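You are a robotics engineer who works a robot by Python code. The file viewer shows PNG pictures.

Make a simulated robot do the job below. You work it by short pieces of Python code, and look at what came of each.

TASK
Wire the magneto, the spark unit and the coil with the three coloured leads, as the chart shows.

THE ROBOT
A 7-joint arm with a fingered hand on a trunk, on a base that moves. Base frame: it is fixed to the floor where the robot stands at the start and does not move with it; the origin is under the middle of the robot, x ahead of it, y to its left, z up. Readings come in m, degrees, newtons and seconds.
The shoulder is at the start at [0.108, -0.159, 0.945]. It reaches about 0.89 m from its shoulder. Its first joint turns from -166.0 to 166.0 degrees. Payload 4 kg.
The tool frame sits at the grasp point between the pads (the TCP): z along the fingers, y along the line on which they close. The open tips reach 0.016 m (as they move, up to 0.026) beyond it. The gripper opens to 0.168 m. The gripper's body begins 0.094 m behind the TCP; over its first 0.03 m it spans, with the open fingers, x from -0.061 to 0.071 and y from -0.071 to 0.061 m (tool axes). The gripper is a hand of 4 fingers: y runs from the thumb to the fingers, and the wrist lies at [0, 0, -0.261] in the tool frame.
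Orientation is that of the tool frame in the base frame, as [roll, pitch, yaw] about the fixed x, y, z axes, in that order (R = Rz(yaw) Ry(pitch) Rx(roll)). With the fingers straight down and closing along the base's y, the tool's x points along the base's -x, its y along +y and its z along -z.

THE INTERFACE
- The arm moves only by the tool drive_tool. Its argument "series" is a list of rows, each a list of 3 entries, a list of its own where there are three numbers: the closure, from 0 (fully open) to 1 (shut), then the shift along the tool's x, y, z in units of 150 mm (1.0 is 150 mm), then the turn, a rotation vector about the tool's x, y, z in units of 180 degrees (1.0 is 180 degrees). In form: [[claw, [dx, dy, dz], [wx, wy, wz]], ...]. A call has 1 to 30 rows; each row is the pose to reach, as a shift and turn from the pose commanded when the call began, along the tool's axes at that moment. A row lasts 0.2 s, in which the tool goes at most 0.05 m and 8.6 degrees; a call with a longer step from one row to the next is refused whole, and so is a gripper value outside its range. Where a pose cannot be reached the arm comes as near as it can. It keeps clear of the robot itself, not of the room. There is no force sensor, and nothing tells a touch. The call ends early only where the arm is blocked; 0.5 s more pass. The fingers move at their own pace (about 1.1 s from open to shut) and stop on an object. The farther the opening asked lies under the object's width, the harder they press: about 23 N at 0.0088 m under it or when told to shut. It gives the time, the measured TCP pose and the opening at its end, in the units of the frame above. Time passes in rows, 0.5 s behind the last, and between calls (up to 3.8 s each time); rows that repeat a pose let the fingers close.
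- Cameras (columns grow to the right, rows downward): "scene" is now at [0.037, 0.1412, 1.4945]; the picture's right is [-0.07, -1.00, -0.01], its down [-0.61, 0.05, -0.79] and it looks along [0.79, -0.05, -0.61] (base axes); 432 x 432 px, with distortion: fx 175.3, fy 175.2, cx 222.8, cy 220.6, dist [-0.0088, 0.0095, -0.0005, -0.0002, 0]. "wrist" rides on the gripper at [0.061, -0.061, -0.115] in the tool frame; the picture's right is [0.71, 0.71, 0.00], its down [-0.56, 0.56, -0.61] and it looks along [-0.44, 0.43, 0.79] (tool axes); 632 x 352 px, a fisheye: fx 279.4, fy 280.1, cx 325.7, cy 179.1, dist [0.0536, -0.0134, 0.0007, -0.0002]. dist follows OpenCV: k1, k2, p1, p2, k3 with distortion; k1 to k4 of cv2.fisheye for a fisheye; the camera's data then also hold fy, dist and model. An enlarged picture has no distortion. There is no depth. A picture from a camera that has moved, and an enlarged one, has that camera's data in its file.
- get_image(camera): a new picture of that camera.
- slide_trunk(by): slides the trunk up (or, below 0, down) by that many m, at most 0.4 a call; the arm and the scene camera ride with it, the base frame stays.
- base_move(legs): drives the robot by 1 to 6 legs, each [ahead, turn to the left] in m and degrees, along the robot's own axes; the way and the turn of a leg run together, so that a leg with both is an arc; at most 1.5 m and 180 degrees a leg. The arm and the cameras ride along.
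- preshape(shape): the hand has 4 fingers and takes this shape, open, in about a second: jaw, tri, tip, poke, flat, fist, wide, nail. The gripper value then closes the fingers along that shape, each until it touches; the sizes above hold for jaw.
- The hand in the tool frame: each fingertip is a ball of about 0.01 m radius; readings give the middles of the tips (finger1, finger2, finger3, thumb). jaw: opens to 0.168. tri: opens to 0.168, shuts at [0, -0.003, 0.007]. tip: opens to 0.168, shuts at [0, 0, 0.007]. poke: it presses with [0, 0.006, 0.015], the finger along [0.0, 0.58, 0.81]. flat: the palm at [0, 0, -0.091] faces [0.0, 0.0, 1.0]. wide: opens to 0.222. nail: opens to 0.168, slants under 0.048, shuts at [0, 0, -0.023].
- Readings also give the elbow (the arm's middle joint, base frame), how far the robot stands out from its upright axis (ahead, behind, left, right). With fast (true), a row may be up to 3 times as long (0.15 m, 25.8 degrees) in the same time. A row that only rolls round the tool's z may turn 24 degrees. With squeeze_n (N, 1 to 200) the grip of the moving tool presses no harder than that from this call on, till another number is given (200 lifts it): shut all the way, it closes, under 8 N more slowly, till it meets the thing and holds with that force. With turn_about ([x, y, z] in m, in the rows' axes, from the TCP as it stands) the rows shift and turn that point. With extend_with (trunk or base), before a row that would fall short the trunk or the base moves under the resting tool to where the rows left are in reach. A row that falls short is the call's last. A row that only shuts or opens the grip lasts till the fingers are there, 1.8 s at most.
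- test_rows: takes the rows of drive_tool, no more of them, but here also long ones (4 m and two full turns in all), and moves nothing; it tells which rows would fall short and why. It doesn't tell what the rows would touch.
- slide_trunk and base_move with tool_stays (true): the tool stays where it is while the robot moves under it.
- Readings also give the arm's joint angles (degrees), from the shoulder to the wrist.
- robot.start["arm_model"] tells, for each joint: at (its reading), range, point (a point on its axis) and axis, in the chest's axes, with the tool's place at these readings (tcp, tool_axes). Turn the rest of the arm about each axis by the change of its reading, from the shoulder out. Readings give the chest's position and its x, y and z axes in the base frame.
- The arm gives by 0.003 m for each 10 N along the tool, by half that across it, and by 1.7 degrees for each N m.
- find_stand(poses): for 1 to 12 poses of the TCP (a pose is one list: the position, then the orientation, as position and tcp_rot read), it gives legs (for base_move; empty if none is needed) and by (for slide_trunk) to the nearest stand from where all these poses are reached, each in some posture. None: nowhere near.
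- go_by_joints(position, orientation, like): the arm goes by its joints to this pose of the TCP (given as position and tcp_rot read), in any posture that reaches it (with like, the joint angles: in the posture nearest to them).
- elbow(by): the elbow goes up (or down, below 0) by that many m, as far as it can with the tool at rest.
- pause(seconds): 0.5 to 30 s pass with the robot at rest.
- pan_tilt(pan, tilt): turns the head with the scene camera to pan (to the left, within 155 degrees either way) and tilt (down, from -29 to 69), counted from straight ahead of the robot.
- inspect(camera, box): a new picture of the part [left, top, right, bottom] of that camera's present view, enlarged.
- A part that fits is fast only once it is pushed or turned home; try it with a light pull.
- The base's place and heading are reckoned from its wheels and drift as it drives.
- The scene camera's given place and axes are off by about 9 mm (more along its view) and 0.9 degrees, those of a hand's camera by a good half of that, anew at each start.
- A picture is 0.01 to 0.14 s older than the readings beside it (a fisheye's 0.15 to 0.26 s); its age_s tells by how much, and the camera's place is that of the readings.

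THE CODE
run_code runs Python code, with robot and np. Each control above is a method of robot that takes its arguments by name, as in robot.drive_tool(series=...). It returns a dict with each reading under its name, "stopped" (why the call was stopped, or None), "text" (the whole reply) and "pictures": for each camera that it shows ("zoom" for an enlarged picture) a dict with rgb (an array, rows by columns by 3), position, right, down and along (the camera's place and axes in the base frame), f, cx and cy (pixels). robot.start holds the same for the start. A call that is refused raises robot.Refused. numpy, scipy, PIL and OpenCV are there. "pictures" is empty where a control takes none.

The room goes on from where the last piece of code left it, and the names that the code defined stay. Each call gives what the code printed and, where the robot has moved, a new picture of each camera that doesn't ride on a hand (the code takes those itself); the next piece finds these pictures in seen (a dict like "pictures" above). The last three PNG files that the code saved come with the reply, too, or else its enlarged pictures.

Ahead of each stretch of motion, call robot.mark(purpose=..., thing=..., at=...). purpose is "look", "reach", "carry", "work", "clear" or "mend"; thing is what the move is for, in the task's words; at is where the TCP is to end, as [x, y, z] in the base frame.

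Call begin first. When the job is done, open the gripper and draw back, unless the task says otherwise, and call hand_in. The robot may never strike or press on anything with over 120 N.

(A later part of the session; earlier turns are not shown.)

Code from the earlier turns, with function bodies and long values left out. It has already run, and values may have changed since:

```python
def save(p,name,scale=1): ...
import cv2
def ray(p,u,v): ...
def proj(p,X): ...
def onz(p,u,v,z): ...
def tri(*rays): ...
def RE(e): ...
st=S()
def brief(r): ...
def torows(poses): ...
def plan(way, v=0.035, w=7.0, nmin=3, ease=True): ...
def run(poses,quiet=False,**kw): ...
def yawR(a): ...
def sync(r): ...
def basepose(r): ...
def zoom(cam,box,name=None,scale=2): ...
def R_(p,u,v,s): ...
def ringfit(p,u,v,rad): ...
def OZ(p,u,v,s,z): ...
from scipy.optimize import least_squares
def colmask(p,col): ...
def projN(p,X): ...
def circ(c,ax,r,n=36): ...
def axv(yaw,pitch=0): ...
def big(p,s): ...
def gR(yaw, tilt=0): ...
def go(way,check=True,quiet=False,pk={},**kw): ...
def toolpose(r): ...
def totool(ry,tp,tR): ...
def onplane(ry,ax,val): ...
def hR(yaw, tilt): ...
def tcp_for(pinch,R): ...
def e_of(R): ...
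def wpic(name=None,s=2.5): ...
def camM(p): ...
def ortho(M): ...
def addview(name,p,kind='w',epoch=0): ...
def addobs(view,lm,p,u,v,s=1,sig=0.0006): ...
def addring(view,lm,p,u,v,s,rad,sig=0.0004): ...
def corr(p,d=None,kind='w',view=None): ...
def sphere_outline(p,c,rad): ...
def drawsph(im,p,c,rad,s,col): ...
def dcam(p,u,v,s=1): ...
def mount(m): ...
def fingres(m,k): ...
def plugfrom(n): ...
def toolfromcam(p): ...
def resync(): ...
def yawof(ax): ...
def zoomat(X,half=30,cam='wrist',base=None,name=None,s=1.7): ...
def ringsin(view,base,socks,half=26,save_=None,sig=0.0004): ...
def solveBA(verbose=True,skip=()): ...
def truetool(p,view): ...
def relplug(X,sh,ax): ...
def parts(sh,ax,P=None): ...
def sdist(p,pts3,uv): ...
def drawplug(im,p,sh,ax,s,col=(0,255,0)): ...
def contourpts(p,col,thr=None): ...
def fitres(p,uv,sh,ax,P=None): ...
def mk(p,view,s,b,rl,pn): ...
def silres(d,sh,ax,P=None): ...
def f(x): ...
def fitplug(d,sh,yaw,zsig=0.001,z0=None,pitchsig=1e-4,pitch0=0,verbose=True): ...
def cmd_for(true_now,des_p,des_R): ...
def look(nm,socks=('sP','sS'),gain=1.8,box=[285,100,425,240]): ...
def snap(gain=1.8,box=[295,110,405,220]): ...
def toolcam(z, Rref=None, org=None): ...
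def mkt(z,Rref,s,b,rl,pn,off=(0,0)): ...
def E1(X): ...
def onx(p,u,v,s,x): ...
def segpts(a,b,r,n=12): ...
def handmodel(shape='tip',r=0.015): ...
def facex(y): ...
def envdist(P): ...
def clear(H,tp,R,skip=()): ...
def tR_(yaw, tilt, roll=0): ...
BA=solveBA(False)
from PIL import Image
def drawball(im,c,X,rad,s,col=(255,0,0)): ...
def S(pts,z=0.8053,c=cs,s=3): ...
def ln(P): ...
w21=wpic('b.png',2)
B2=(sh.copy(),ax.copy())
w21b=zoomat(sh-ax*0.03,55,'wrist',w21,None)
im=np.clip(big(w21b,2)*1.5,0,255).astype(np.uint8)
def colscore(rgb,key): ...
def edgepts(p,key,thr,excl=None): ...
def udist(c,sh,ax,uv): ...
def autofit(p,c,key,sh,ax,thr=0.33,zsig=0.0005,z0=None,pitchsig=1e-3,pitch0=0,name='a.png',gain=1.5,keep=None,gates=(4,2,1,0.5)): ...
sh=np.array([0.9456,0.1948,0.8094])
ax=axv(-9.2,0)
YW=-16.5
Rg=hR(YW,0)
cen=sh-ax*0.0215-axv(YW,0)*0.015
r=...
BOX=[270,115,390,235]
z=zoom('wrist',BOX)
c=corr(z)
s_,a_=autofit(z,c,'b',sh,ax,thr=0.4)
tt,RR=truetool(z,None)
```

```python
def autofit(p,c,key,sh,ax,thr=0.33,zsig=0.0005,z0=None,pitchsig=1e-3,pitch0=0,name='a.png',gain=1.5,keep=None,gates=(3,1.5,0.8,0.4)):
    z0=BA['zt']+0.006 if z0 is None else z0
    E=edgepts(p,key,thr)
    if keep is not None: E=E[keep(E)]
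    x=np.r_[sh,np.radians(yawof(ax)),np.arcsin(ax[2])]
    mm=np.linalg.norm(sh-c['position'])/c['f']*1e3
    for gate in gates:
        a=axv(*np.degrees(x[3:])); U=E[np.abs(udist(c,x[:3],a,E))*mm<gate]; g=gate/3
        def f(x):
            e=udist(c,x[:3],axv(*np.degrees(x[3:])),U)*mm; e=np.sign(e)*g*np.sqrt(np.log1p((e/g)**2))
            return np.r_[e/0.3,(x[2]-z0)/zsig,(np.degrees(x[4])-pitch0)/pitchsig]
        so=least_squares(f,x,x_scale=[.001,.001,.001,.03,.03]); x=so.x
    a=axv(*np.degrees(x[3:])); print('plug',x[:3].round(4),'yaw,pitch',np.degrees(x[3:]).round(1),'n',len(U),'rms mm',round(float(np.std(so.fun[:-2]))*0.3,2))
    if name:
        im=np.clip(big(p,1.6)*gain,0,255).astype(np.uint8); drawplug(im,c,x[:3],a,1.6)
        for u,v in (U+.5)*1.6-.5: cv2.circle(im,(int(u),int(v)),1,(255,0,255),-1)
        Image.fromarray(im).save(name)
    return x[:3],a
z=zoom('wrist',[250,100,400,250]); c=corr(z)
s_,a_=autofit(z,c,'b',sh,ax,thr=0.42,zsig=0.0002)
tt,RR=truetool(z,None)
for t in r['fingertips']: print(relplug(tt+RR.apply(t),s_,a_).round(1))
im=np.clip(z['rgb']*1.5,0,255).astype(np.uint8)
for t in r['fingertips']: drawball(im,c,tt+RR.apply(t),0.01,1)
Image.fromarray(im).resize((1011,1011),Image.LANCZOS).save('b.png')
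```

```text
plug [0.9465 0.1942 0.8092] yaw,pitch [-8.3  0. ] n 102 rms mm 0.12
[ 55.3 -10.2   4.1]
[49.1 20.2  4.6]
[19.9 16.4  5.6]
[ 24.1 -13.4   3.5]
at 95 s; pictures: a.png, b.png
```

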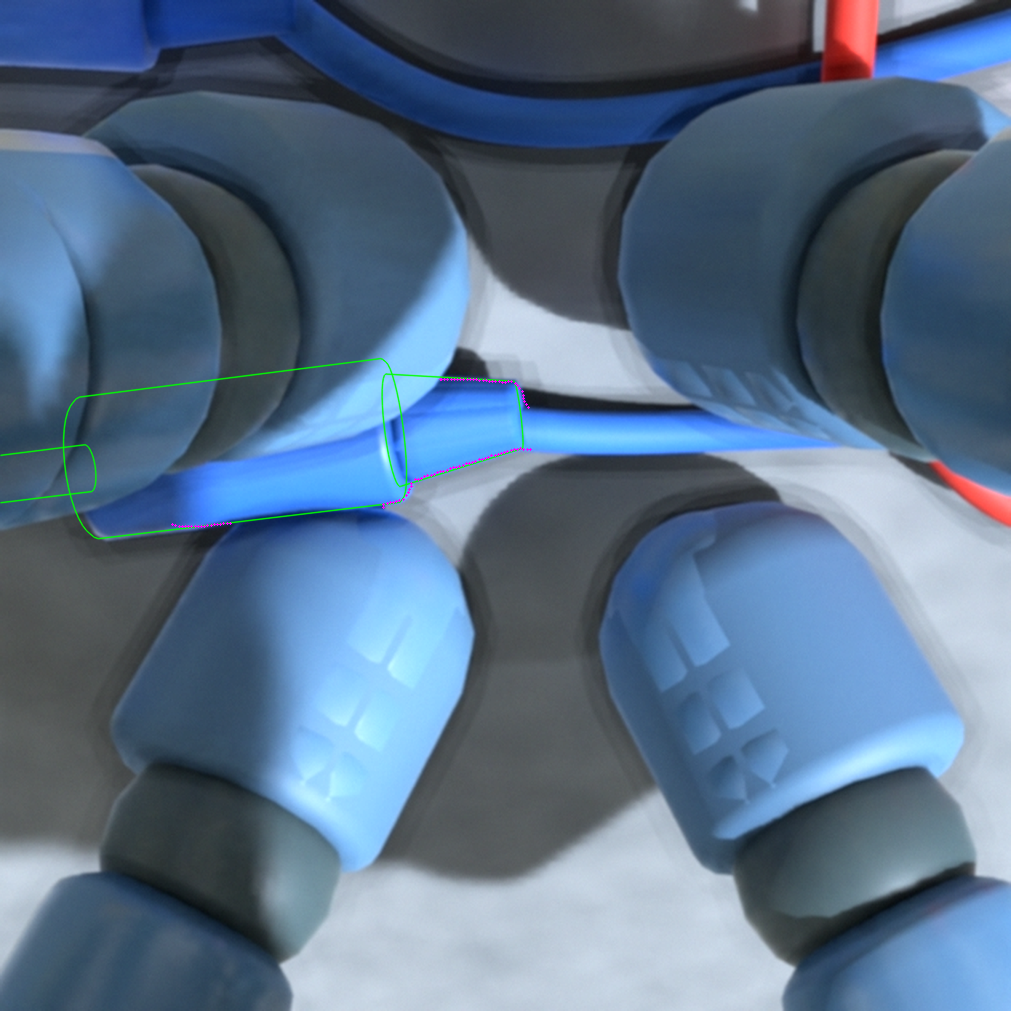

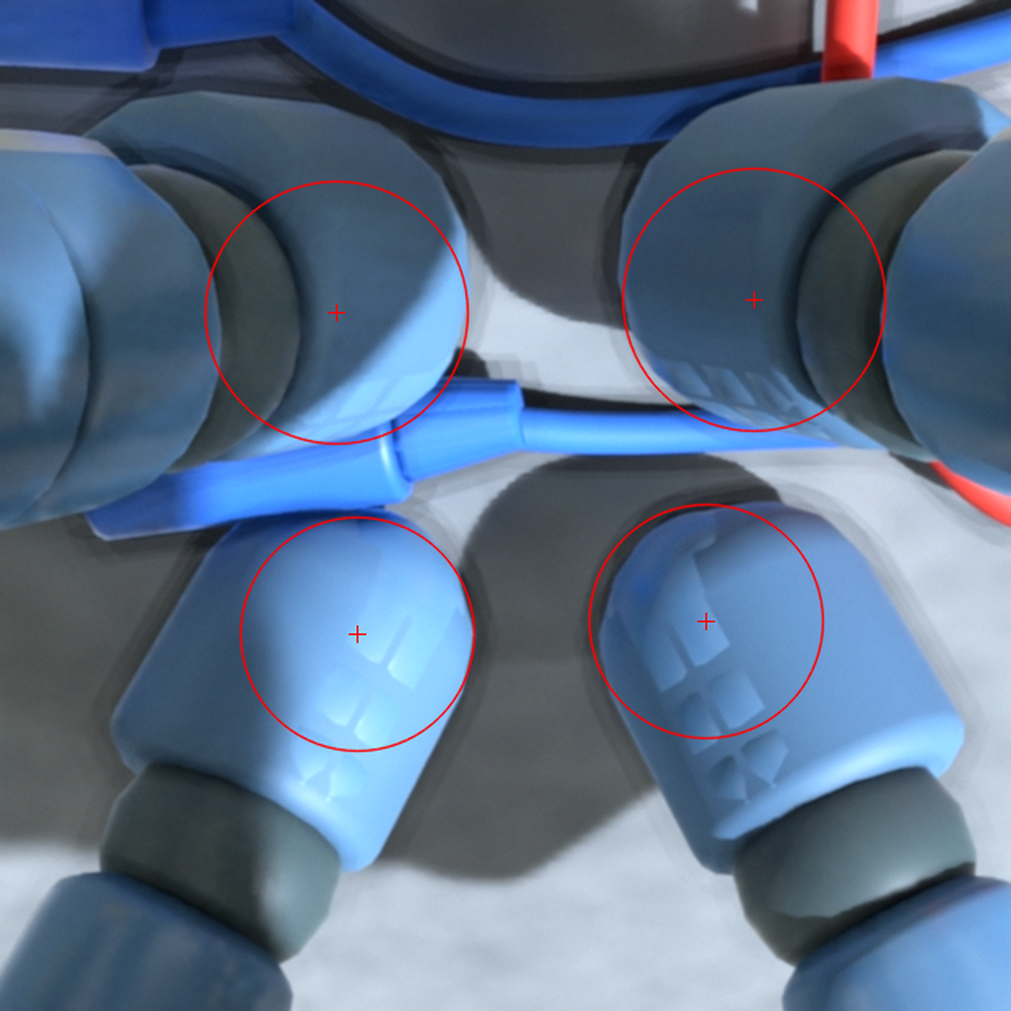

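```python
zA_=z
r=robot.pause(seconds=0.5); brief(r)
z=zoom('wrist',[250,100,400,250])
Image.fromarray(np.clip(np.hstack([zA_['rgb'],z['rgb']])*1.5,0,255).astype(np.uint8)).resize((1896,948),Image.LANCZOS).save('a.png'); print(toolfromcam(z)[0])
```

```text
t 95.3 pos [0.9089, 0.202, 0.8226] rot [-179.9, -0.2, -151.7] w 0.028 stopped None
  q [49.1, -71.2, 33.7, 92.9, 0.3, 53.5, -108.3] elbow [0.6619, 0.1599, 1.2232] base [0.3505, 0.2887, -11.9] trunk [-0.508, 0.082]
  tips [[0.0227, 0.0003, 0.007], [0.0, 0.0239, 0.0071], [-0.024, -0.0003, 0.0068], [0.0006, -0.0243, 0.0071]]
  err mm [-1.0943 -0.4977  2.2   ] deg [-0.1831  0.1284 -0.1998]
[0.9107 0.2034 0.8208]
at 95 s; pictures: scene, a.png
```

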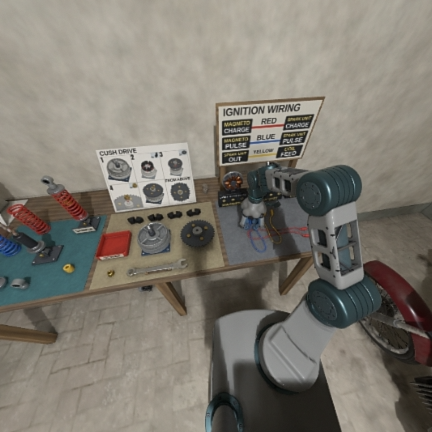

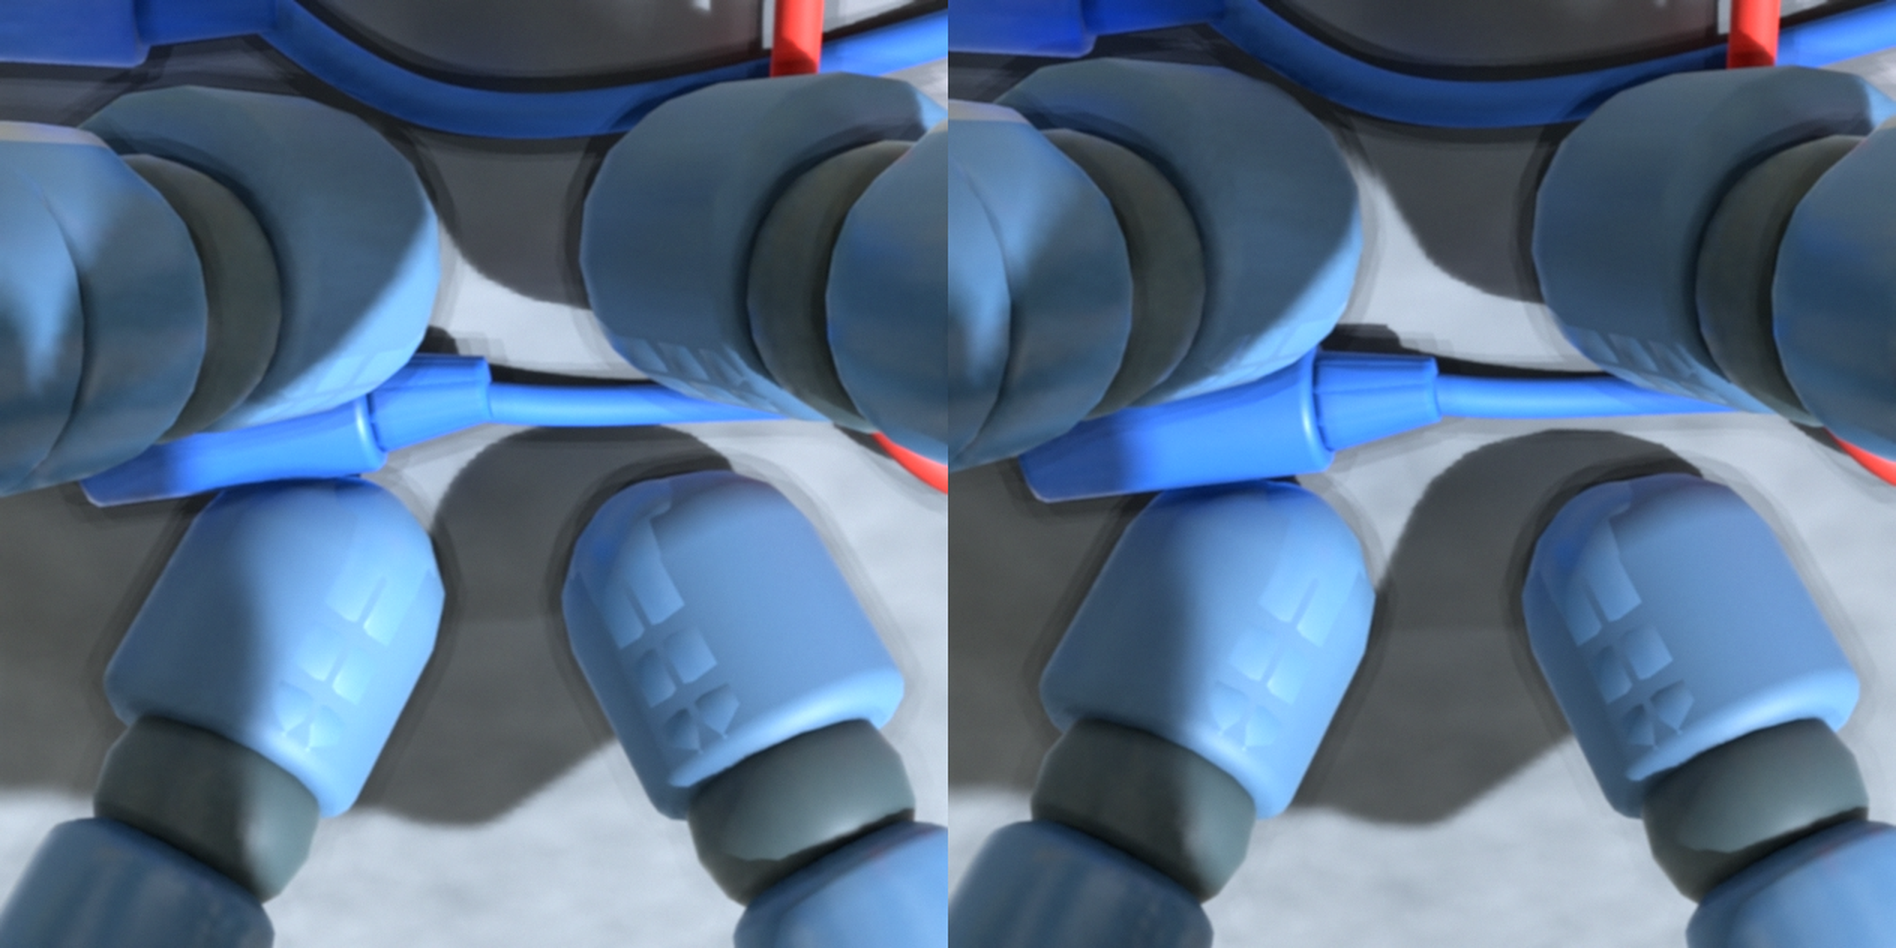

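```python
robot.mark(purpose='reach',thing='blue lead plug',at=list(st.p+[0,0,0.001]))
p1=st.p+[0,0,0.0011]
r=run([(p1,st.R,0.888),(p1,st.R,0.888)],squeeze_n=1)
zA_=z; z=zoom('wrist',[250,100,400,250])
Image.fromarray(np.clip(np.hstack([zA_['rgb'],z['rgb']])*1.5,0,255).astype(np.uint8)).resize((1896,948),Image.LANCZOS).save('a.png'); print(toolfromcam(z)[0])
```

```text
t 96.1 pos [0.9114, 0.2019, 0.8212] rot [-179.9, -0.1, -151.7] w 0.0261 stopped None
  q [49.1, -71.2, 33.6, 92.8, 0.3, 53.7, -108.3] elbow [0.6633, 0.1573, 1.2249] base [0.3505, 0.2887, -11.9] trunk [-0.508, 0.082]
  tips [[0.02, 0.0007, 0.0062], [-0.0003, 0.0212, 0.0057], [-0.022, -0.0004, 0.0062], [0.0, -0.0215, 0.0063]]
  err mm [ 1.4057 -0.5977 -0.3   ] deg [-0.1355  0.0404 -0.1999]
[0.9106 0.202  0.821 ]
at 96 s; pictures: scene, a.png
```

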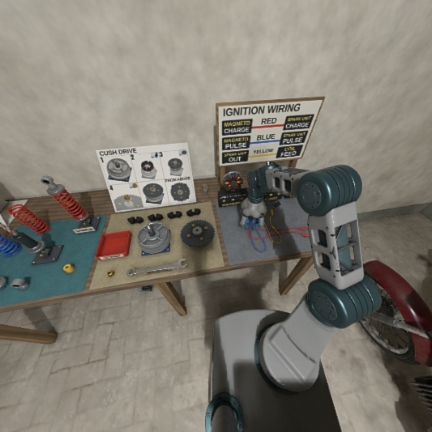

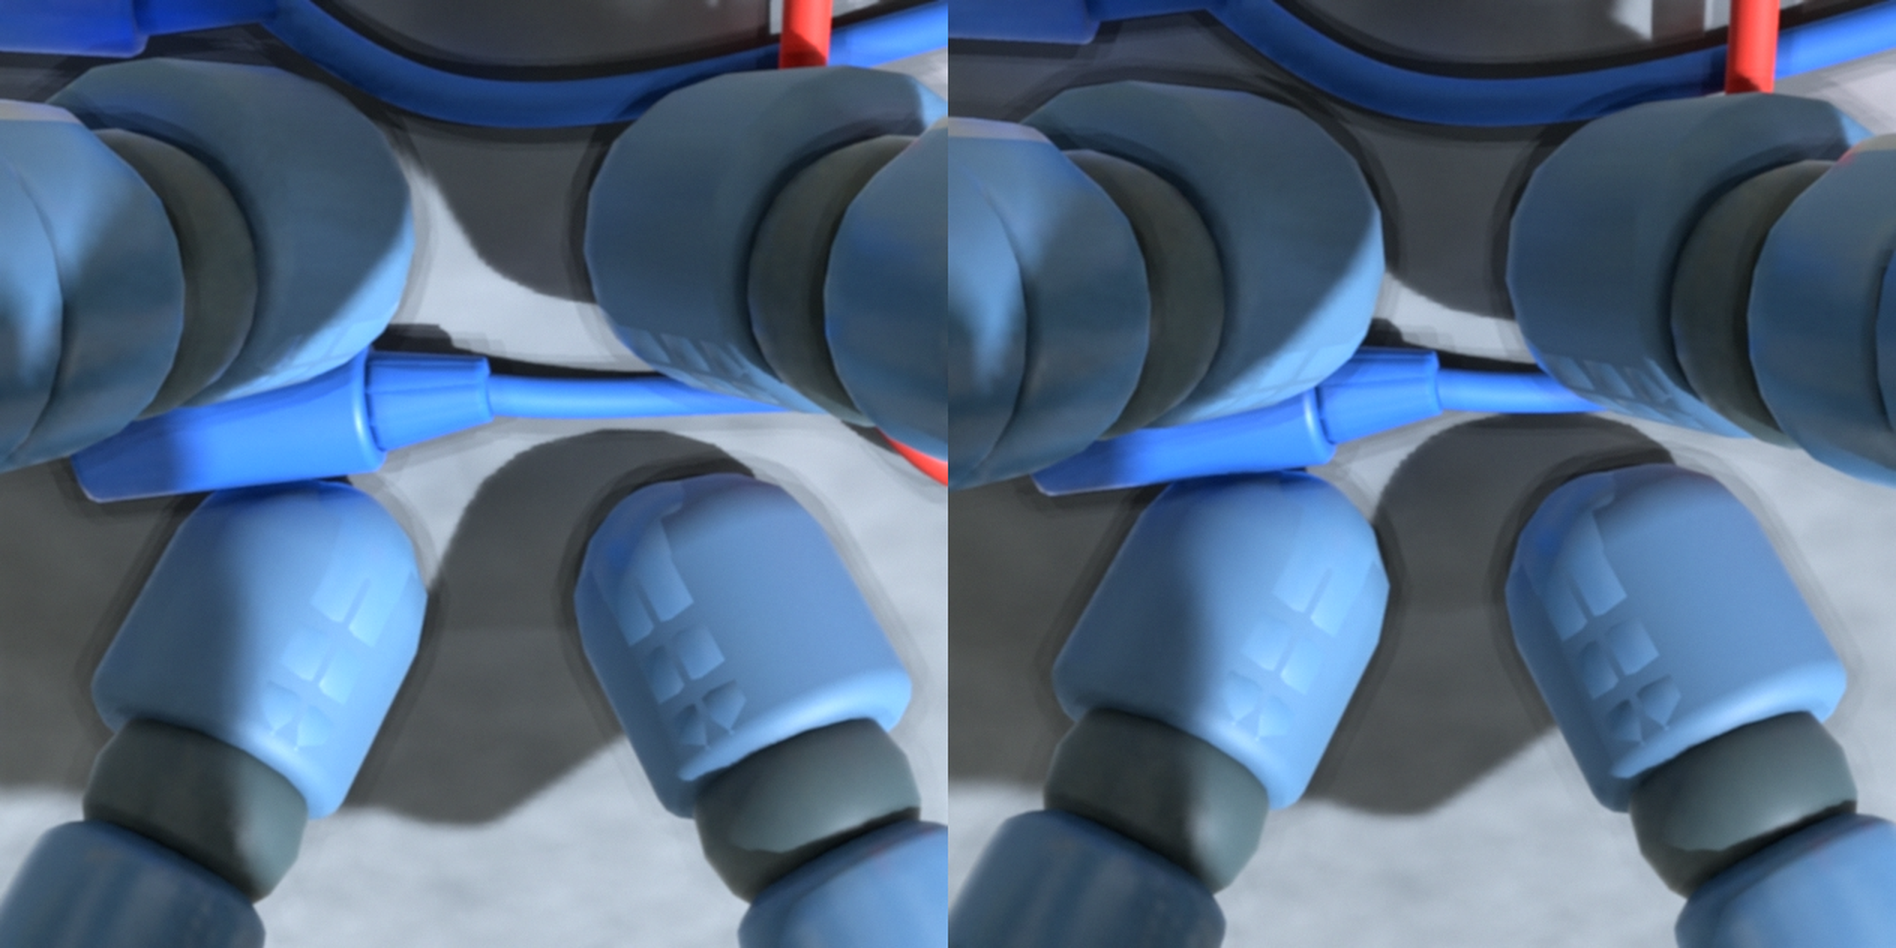

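```python
r=robot.pause(seconds=0.5); brief(r)
zA_=z; z=zoom('wrist',[250,100,400,250])
Image.fromarray(np.clip(np.hstack([zA_['rgb'],z['rgb']])*1.5,0,255).astype(np.uint8)).resize((1896,948),Image.LANCZOS).save('a.png'); print(toolfromcam(z)[0])
```

```text
t 98.7 pos [0.9114, 0.2019, 0.8211] rot [-179.9, -0.1, -151.7] w 0.0262 stopped None
  q [49.1, -71.2, 33.6, 92.8, 0.3, 53.7, -108.3] elbow [0.6633, 0.1573, 1.2249] base [0.3505, 0.2887, -11.9] trunk [-0.508, 0.082]
  tips [[0.02, 0.0007, 0.0062], [-0.0003, 0.0212, 0.0057], [-0.022, -0.0004, 0.0062], [0.0, -0.0215, 0.0063]]
  err mm [ 1.4057 -0.5977 -0.4   ] deg [-0.1355  0.0404 -0.1999]
[0.9106 0.202  0.8209]
at 99 s; pictures: scene, a.png
```

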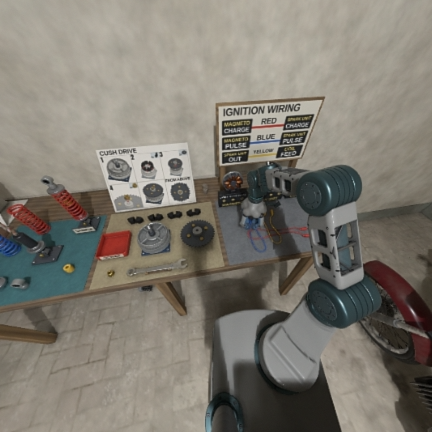

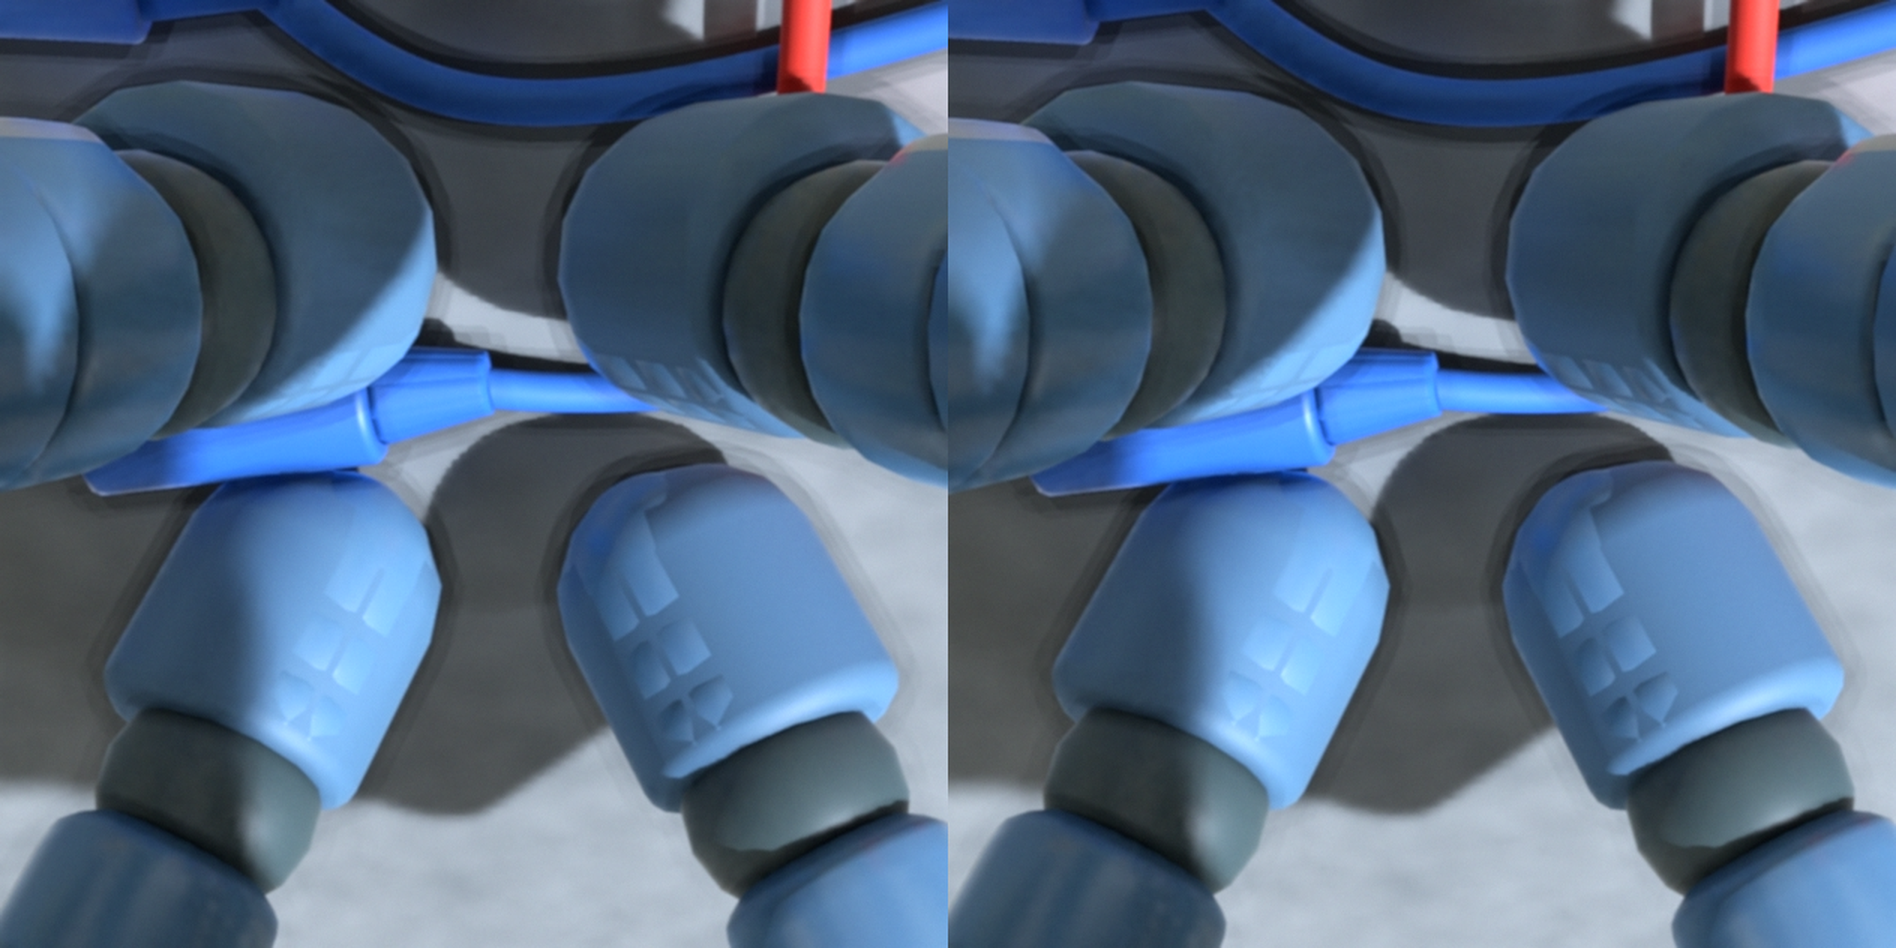

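```python
FM=np.array([-0.0108,-0.0108,0.006])
F0=st.p+st.R.apply(FM); fw=axv(YW,0)
def fpose(dx,dz,b,c=0.888):
    R=hR(YW,b); return (F0+fw*dx*1e-3+np.array([0,0,dz*1e-3])-R.apply(FM),R,c)
rows=[fpose(*a) for a in ((0.3,1,1),(4,7,9),(8,13,17.4),(13,18,25.8),(18,21.5,34.2),(21,23,42))]
print(robot.test_rows(series=torows(rows))['text'][:40], st.R.apply(FM))
robot.mark(purpose='reach',thing='blue lead plug',at=list(rows[-1][0]))
BX=[255,105,405,255]; zs=[]
def sho(r): print(r['clock'],r['width'],np.round(np.array(r['fingertips'])*1e3,1).tolist())
r=run(rows[:3],quiet=True); sho(r); zs.append(zoom('wrist',BX))
r=run(rows[3:],quiet=True); sho(r); zs.append(zoom('wrist',BX))
r=run([(st.p,st.R,1.0)],quiet=True,squeeze_n=5); sho(r); zs.append(zoom('wrist',BX))
r=robot.pause(seconds=0.5); sho(r); zs.append(zoom('wrist',BX))
def grid(zs,name='a.png',gain=1.6):
    ims=[np.clip(z['rgb']*gain,0,255).astype(np.uint8) for z in zs]
    if len(ims)%2 and len(ims)>3: ims.append(ims[0]*0)
    Image.fromarray(np.hstack(ims) if len(ims)<4 else np.vstack([np.hstack(ims[i:i+2]) for i in range(0,len(ims),2)])).save(name)
grid(zs); wpic('b.png',2)
```

```text
every row is in reach
fingertips at the  [ 0.0146 -0.0043 -0.006 ]
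102.6 0.026 [[20.0, 0.7, 6.2], [-0.3, 21.2, 5.7], [-22.0, -0.4, 6.2], [0.0, -21.5, 6.3]]
103.9 0.026 [[20.0, 0.7, 6.2], [-0.3, 21.2, 5.7], [-22.0, -0.4, 6.2], [-0.5, -21.0, 6.1]]
105.5 0.0 [[10.7, -0.4, 8.2], [-0.6, 13.4, 8.0], [-9.8, -0.4, 7.4], [-0.5, -10.1, 7.8]]
106.0 0.0 [[10.7, -0.4, 8.2], [-0.6, 13.4, 8.0], [-9.8, -0.4, 7.4], [-0.5, -10.1, 7.8]]
at 106 s; pictures: scene, a.png, b.png
```

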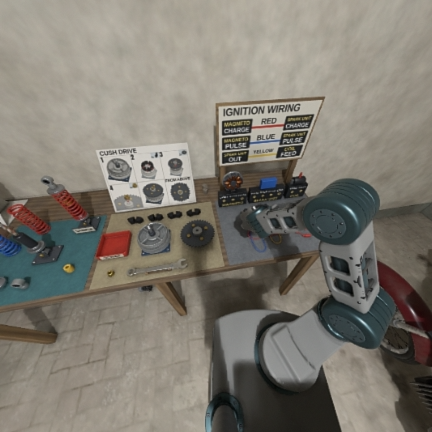

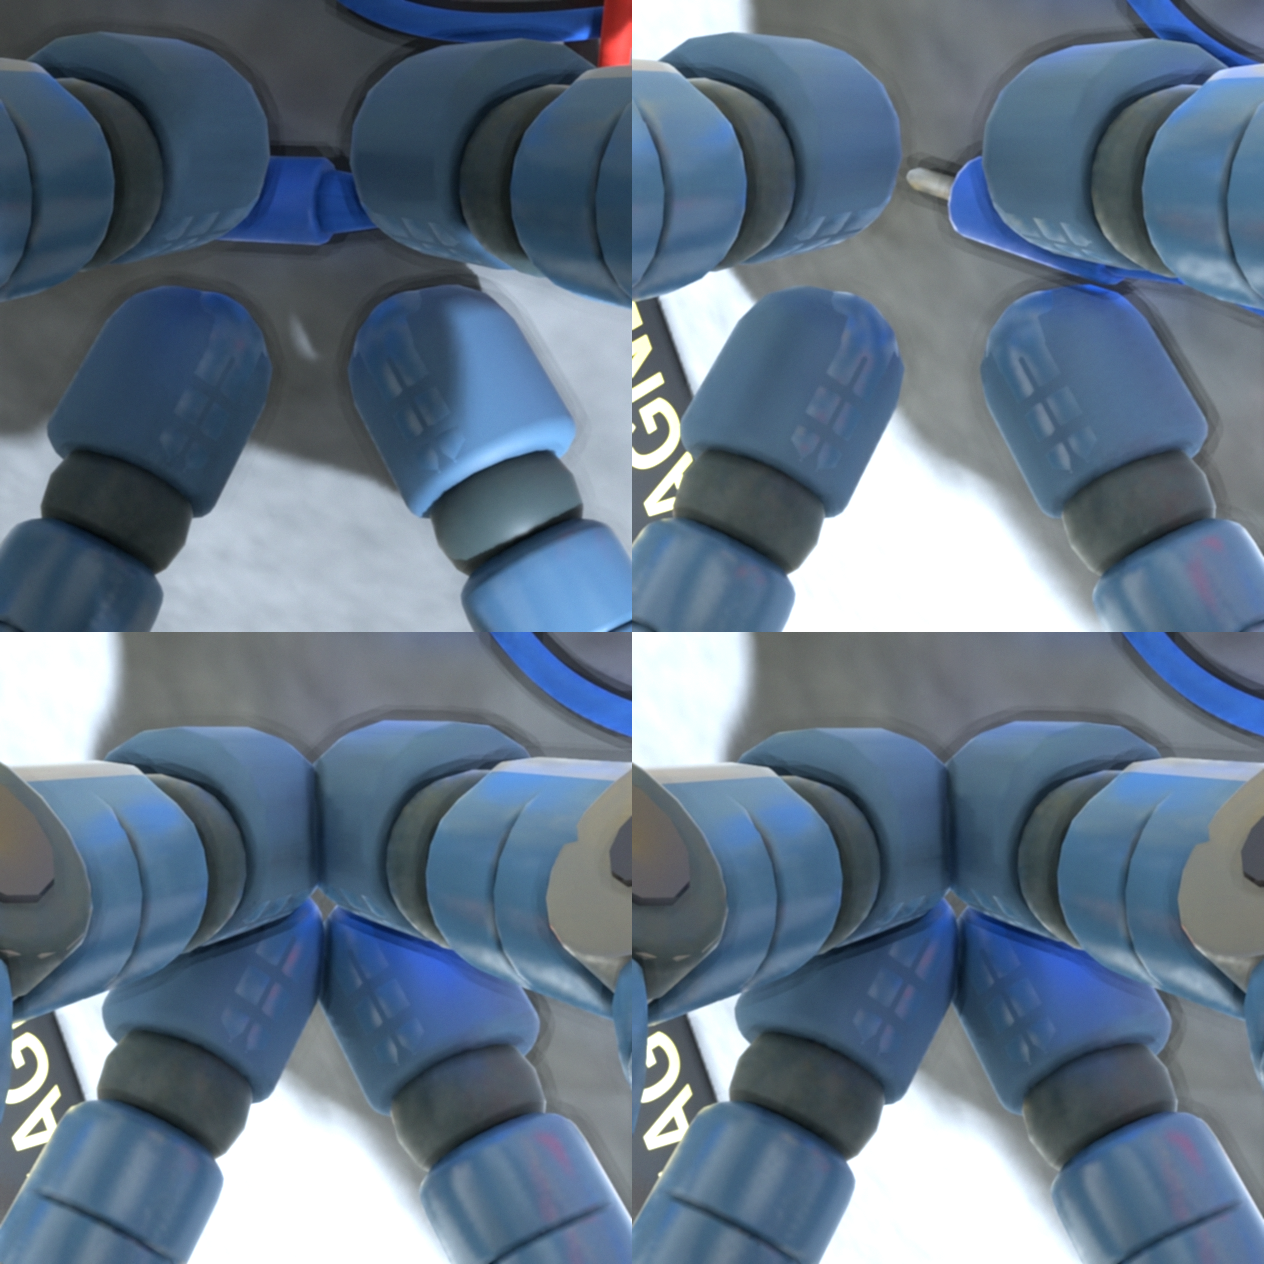

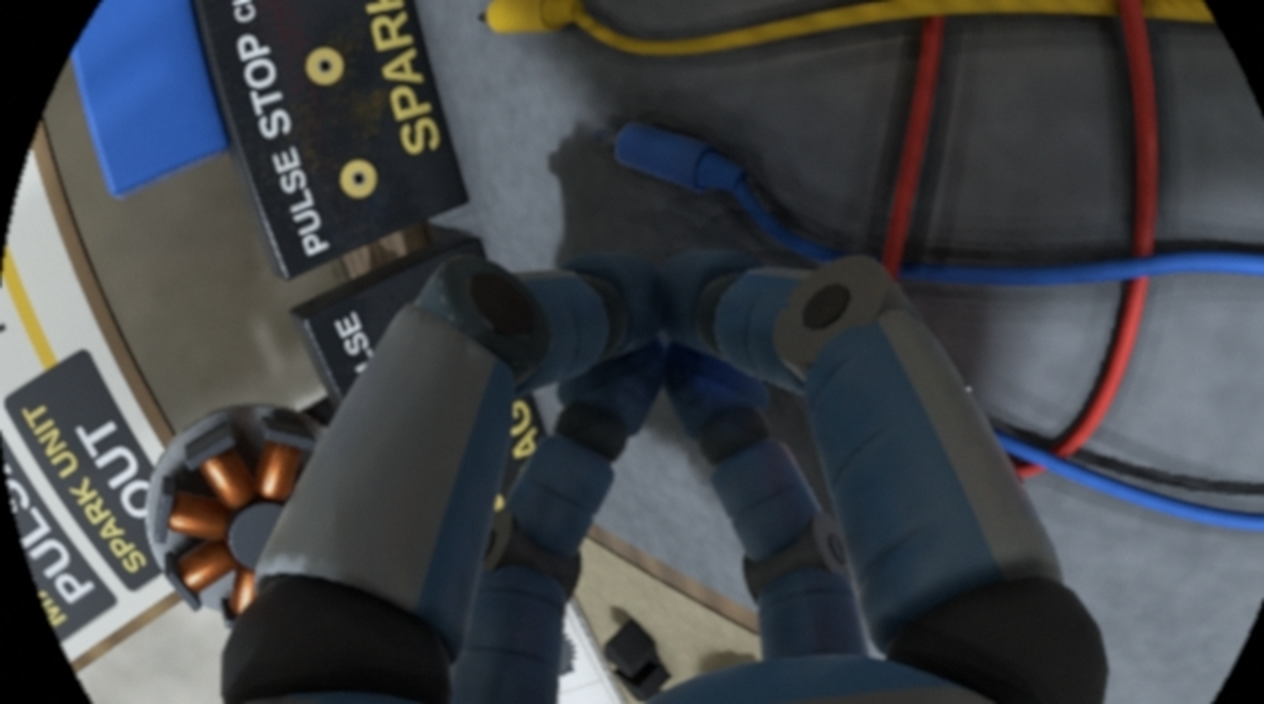

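```python
cen2=cen+np.array([0.0004,0.0002,0.0014])
robot.mark(purpose='mend',thing='blue lead plug',at=list(cen2))
r=go([(st.p+[-0.006,0.002,0.005],hR(YW,30),0.82),(cen2+[0,0,0.012],hR(YW,5),0.82),(cen2+[0,0,0.005],Rg,0.82),(cen2,Rg,0.82)],pk=dict(v=0.008,w=8),squeeze_n=200)
BX2=[250,100,400,250]; zs=[zoom('wrist',BX2)]
r=run([(st.p,st.R,0.886)]*2,quiet=True,squeeze_n=3); sho(r); zs.append(zoom('wrist',BX2))
r=robot.pause(seconds=0.5); sho(r); zs.append(zoom('wrist',BX2))
grid(zs,gain=1.5)
```

```text
t 108.1 pos [0.9108, 0.202, 0.8214] rot [179.9, 0.0, -151.7] w 0.0296 stopped None
  q [48.9, -70.8, 33.4, 93.3, -0.2, 53.3, -108.0] elbow [0.6627, 0.1603, 1.2264] base [0.3505, 0.2887, -11.9] trunk [-0.508, 0.082]
  tips [[0.0246, 0.0002, 0.0072], [0.0001, 0.0246, 0.0081], [-0.0243, 0.0, 0.0071], [0.0004, -0.0251, 0.0067]]
  err mm [ 0.4057 -0.6977 -0.4   ] deg [ 0.088   0.0476 -0.2   ]
109.1 0.0186 [[18.8, -0.3, 7.5], [-0.6, 19.1, 6.7], [-20.6, 0.0, 6.8], [0.2, -19.0, 6.8]]
109.6 0.0186 [[18.8, -0.3, 7.5], [-0.6, 19.1, 6.7], [-19.3, 0.7, 7.3], [0.2, -19.0, 6.8]]
at 110 s; pictures: scene, a.png
```

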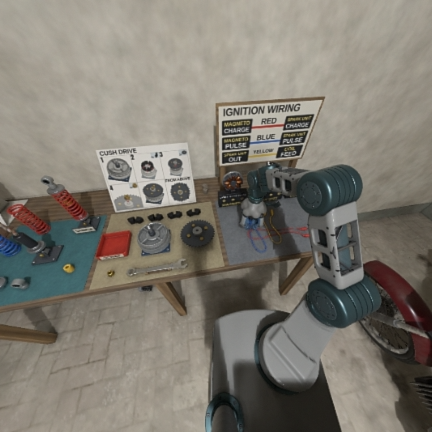

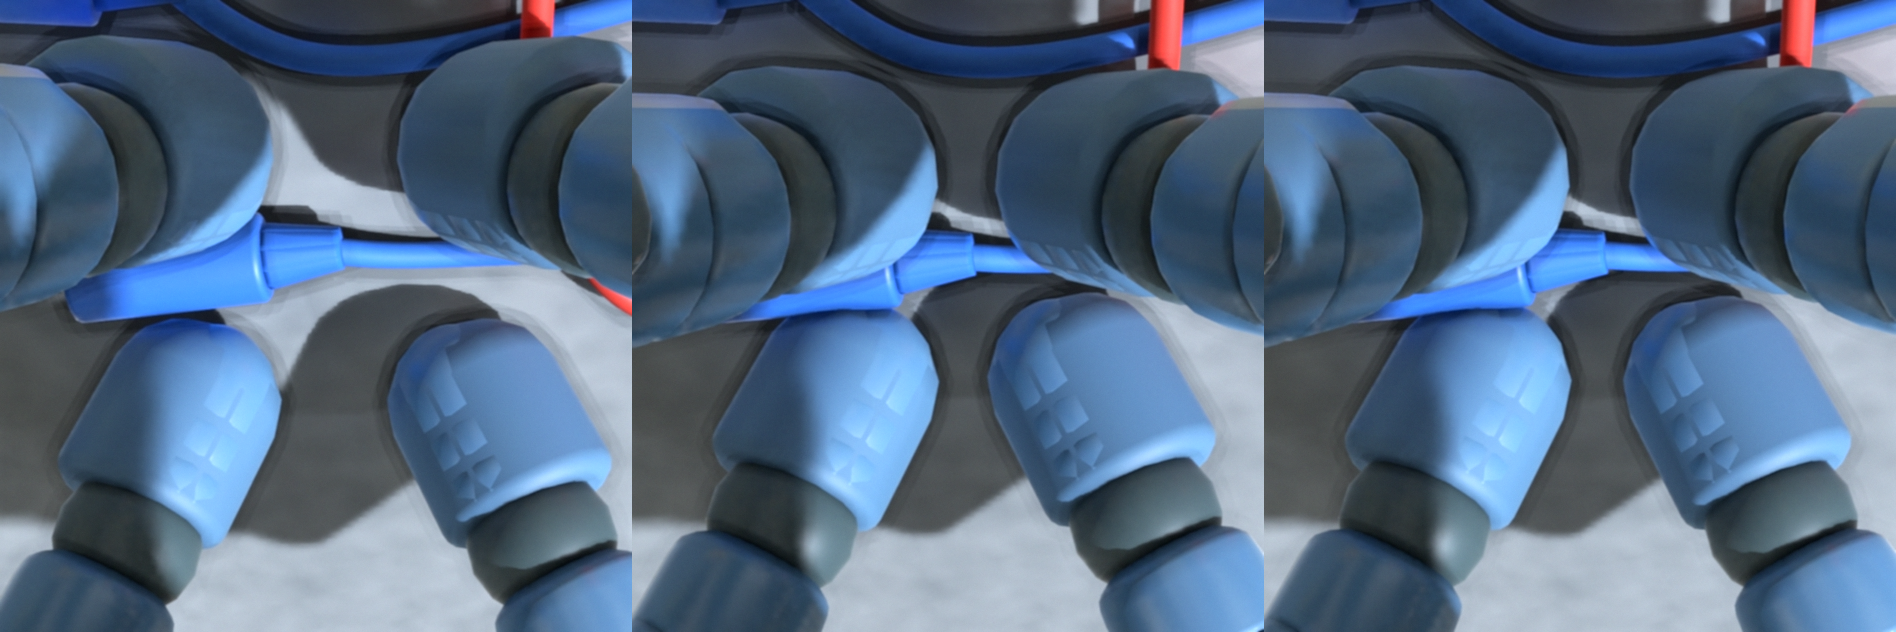

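```python
FM=np.array([-0.0098,-0.0098,0.007])
F0=st.p+st.R.apply(FM); fw=axv(YW,0)
rows=[fpose(*a,c=0.886) for a in ((1,2.5,3),(4.5,8,11),(8.5,13.5,19),(13,18,27),(18,21.5,35),(21,23,42))]
robot.mark(purpose='reach',thing='blue lead plug',at=list(rows[-1][0]))
zs=[]
r=run(rows[:3],quiet=True); sho(r); zs.append(zoom('wrist',BX))
left=(colscore(zs[0]['rgb'],'b')[165:200,280:325]>0.36).mean(); print('still on mat?',left)
if left<0.5:
    r=run(rows[3:],quiet=True); sho(r); zs.append(zoom('wrist',BX))
    r=run([(st.p,st.R,1.0)],quiet=True,squeeze_n=5); sho(r); zs.append(zoom('wrist',BX))
grid(zs); wpic('b.png',2)
```

```text
111.2 0.0179 [[18.8, -0.3, 7.5], [-0.6, 19.1, 6.7], [-19.3, 0.7, 7.3], [0.2, -19.0, 6.8]]
still on mat? 0.9085714285714286
at 111 s; pictures: scene, a.png, b.png
```

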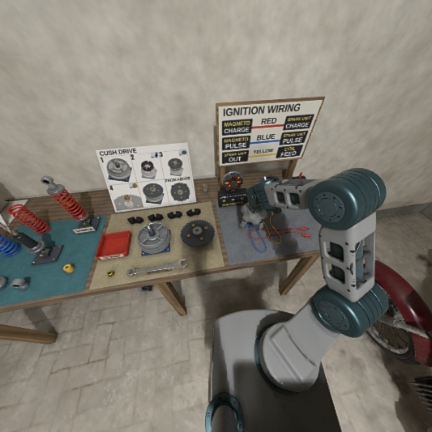

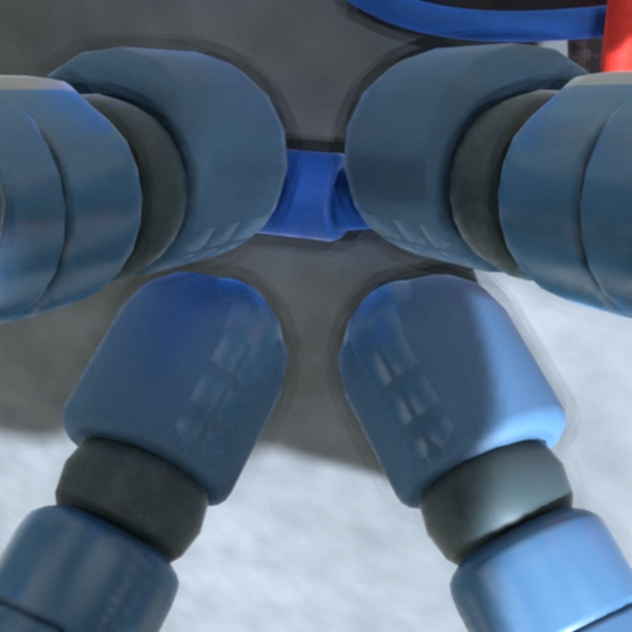

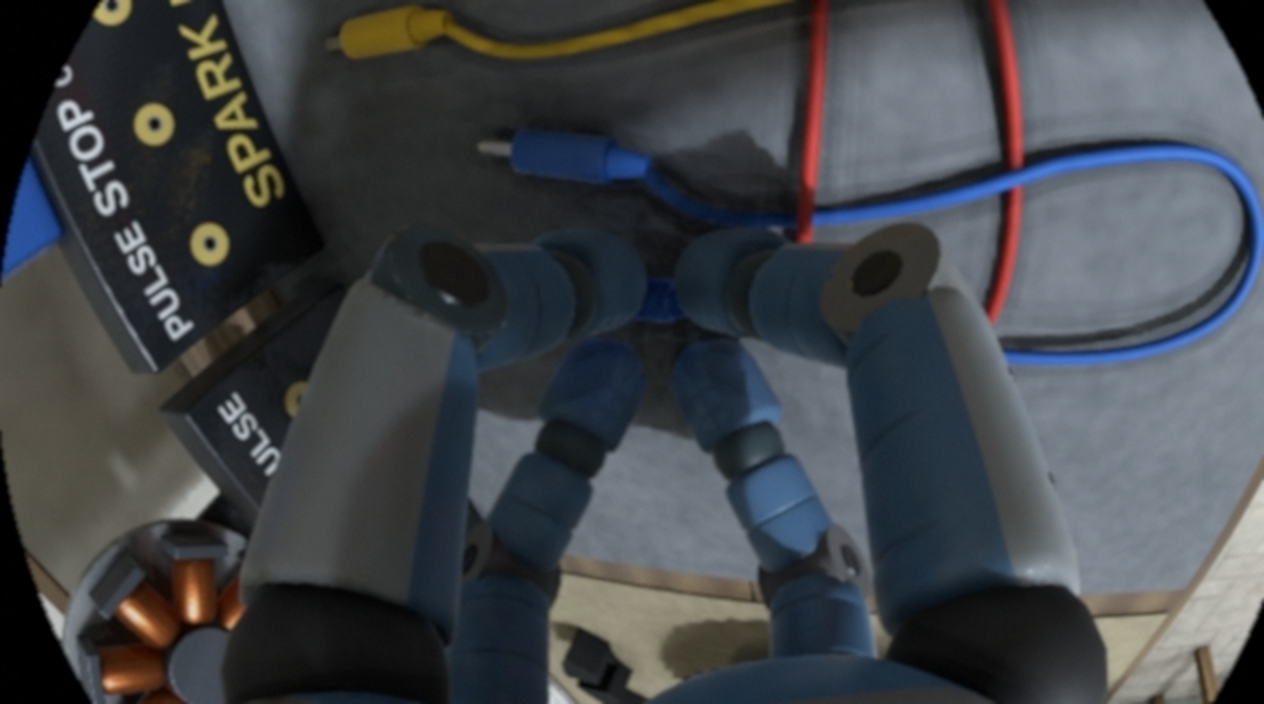

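```python
z=zoom('wrist',[290,110,370,190]); c=corr(z)
im=np.clip(big(z,1.6)*2,0,255).astype(np.uint8); drawplug(im,c,s_,a_,1.6); Image.fromarray(im).save('a.png')
z2_=zoomat(B2[0]-B2[1]*0.015,45,'wrist'); autofit(z2_,corr(z2_),'b',B2[0],B2[1],name='b.png',gain=2.2); print(B2, toolfromcam(z)[0],st.p)
zs2=zoom('scene',[235,205,275,245],'c.png',2.5)
```

```text
plug [0.9489 0.1491 0.8082] yaw,pitch [-18.9   0. ] n 465 rms mm 0.1
(array([0.9494, 0.1477, 0.8097]), array([ 0.9391, -0.3436, -0.    ])) [0.9171 0.2019 0.8291] [0.9171 0.2007 0.8304]
at 111 s; pictures: a.png, b.png, c.png
```

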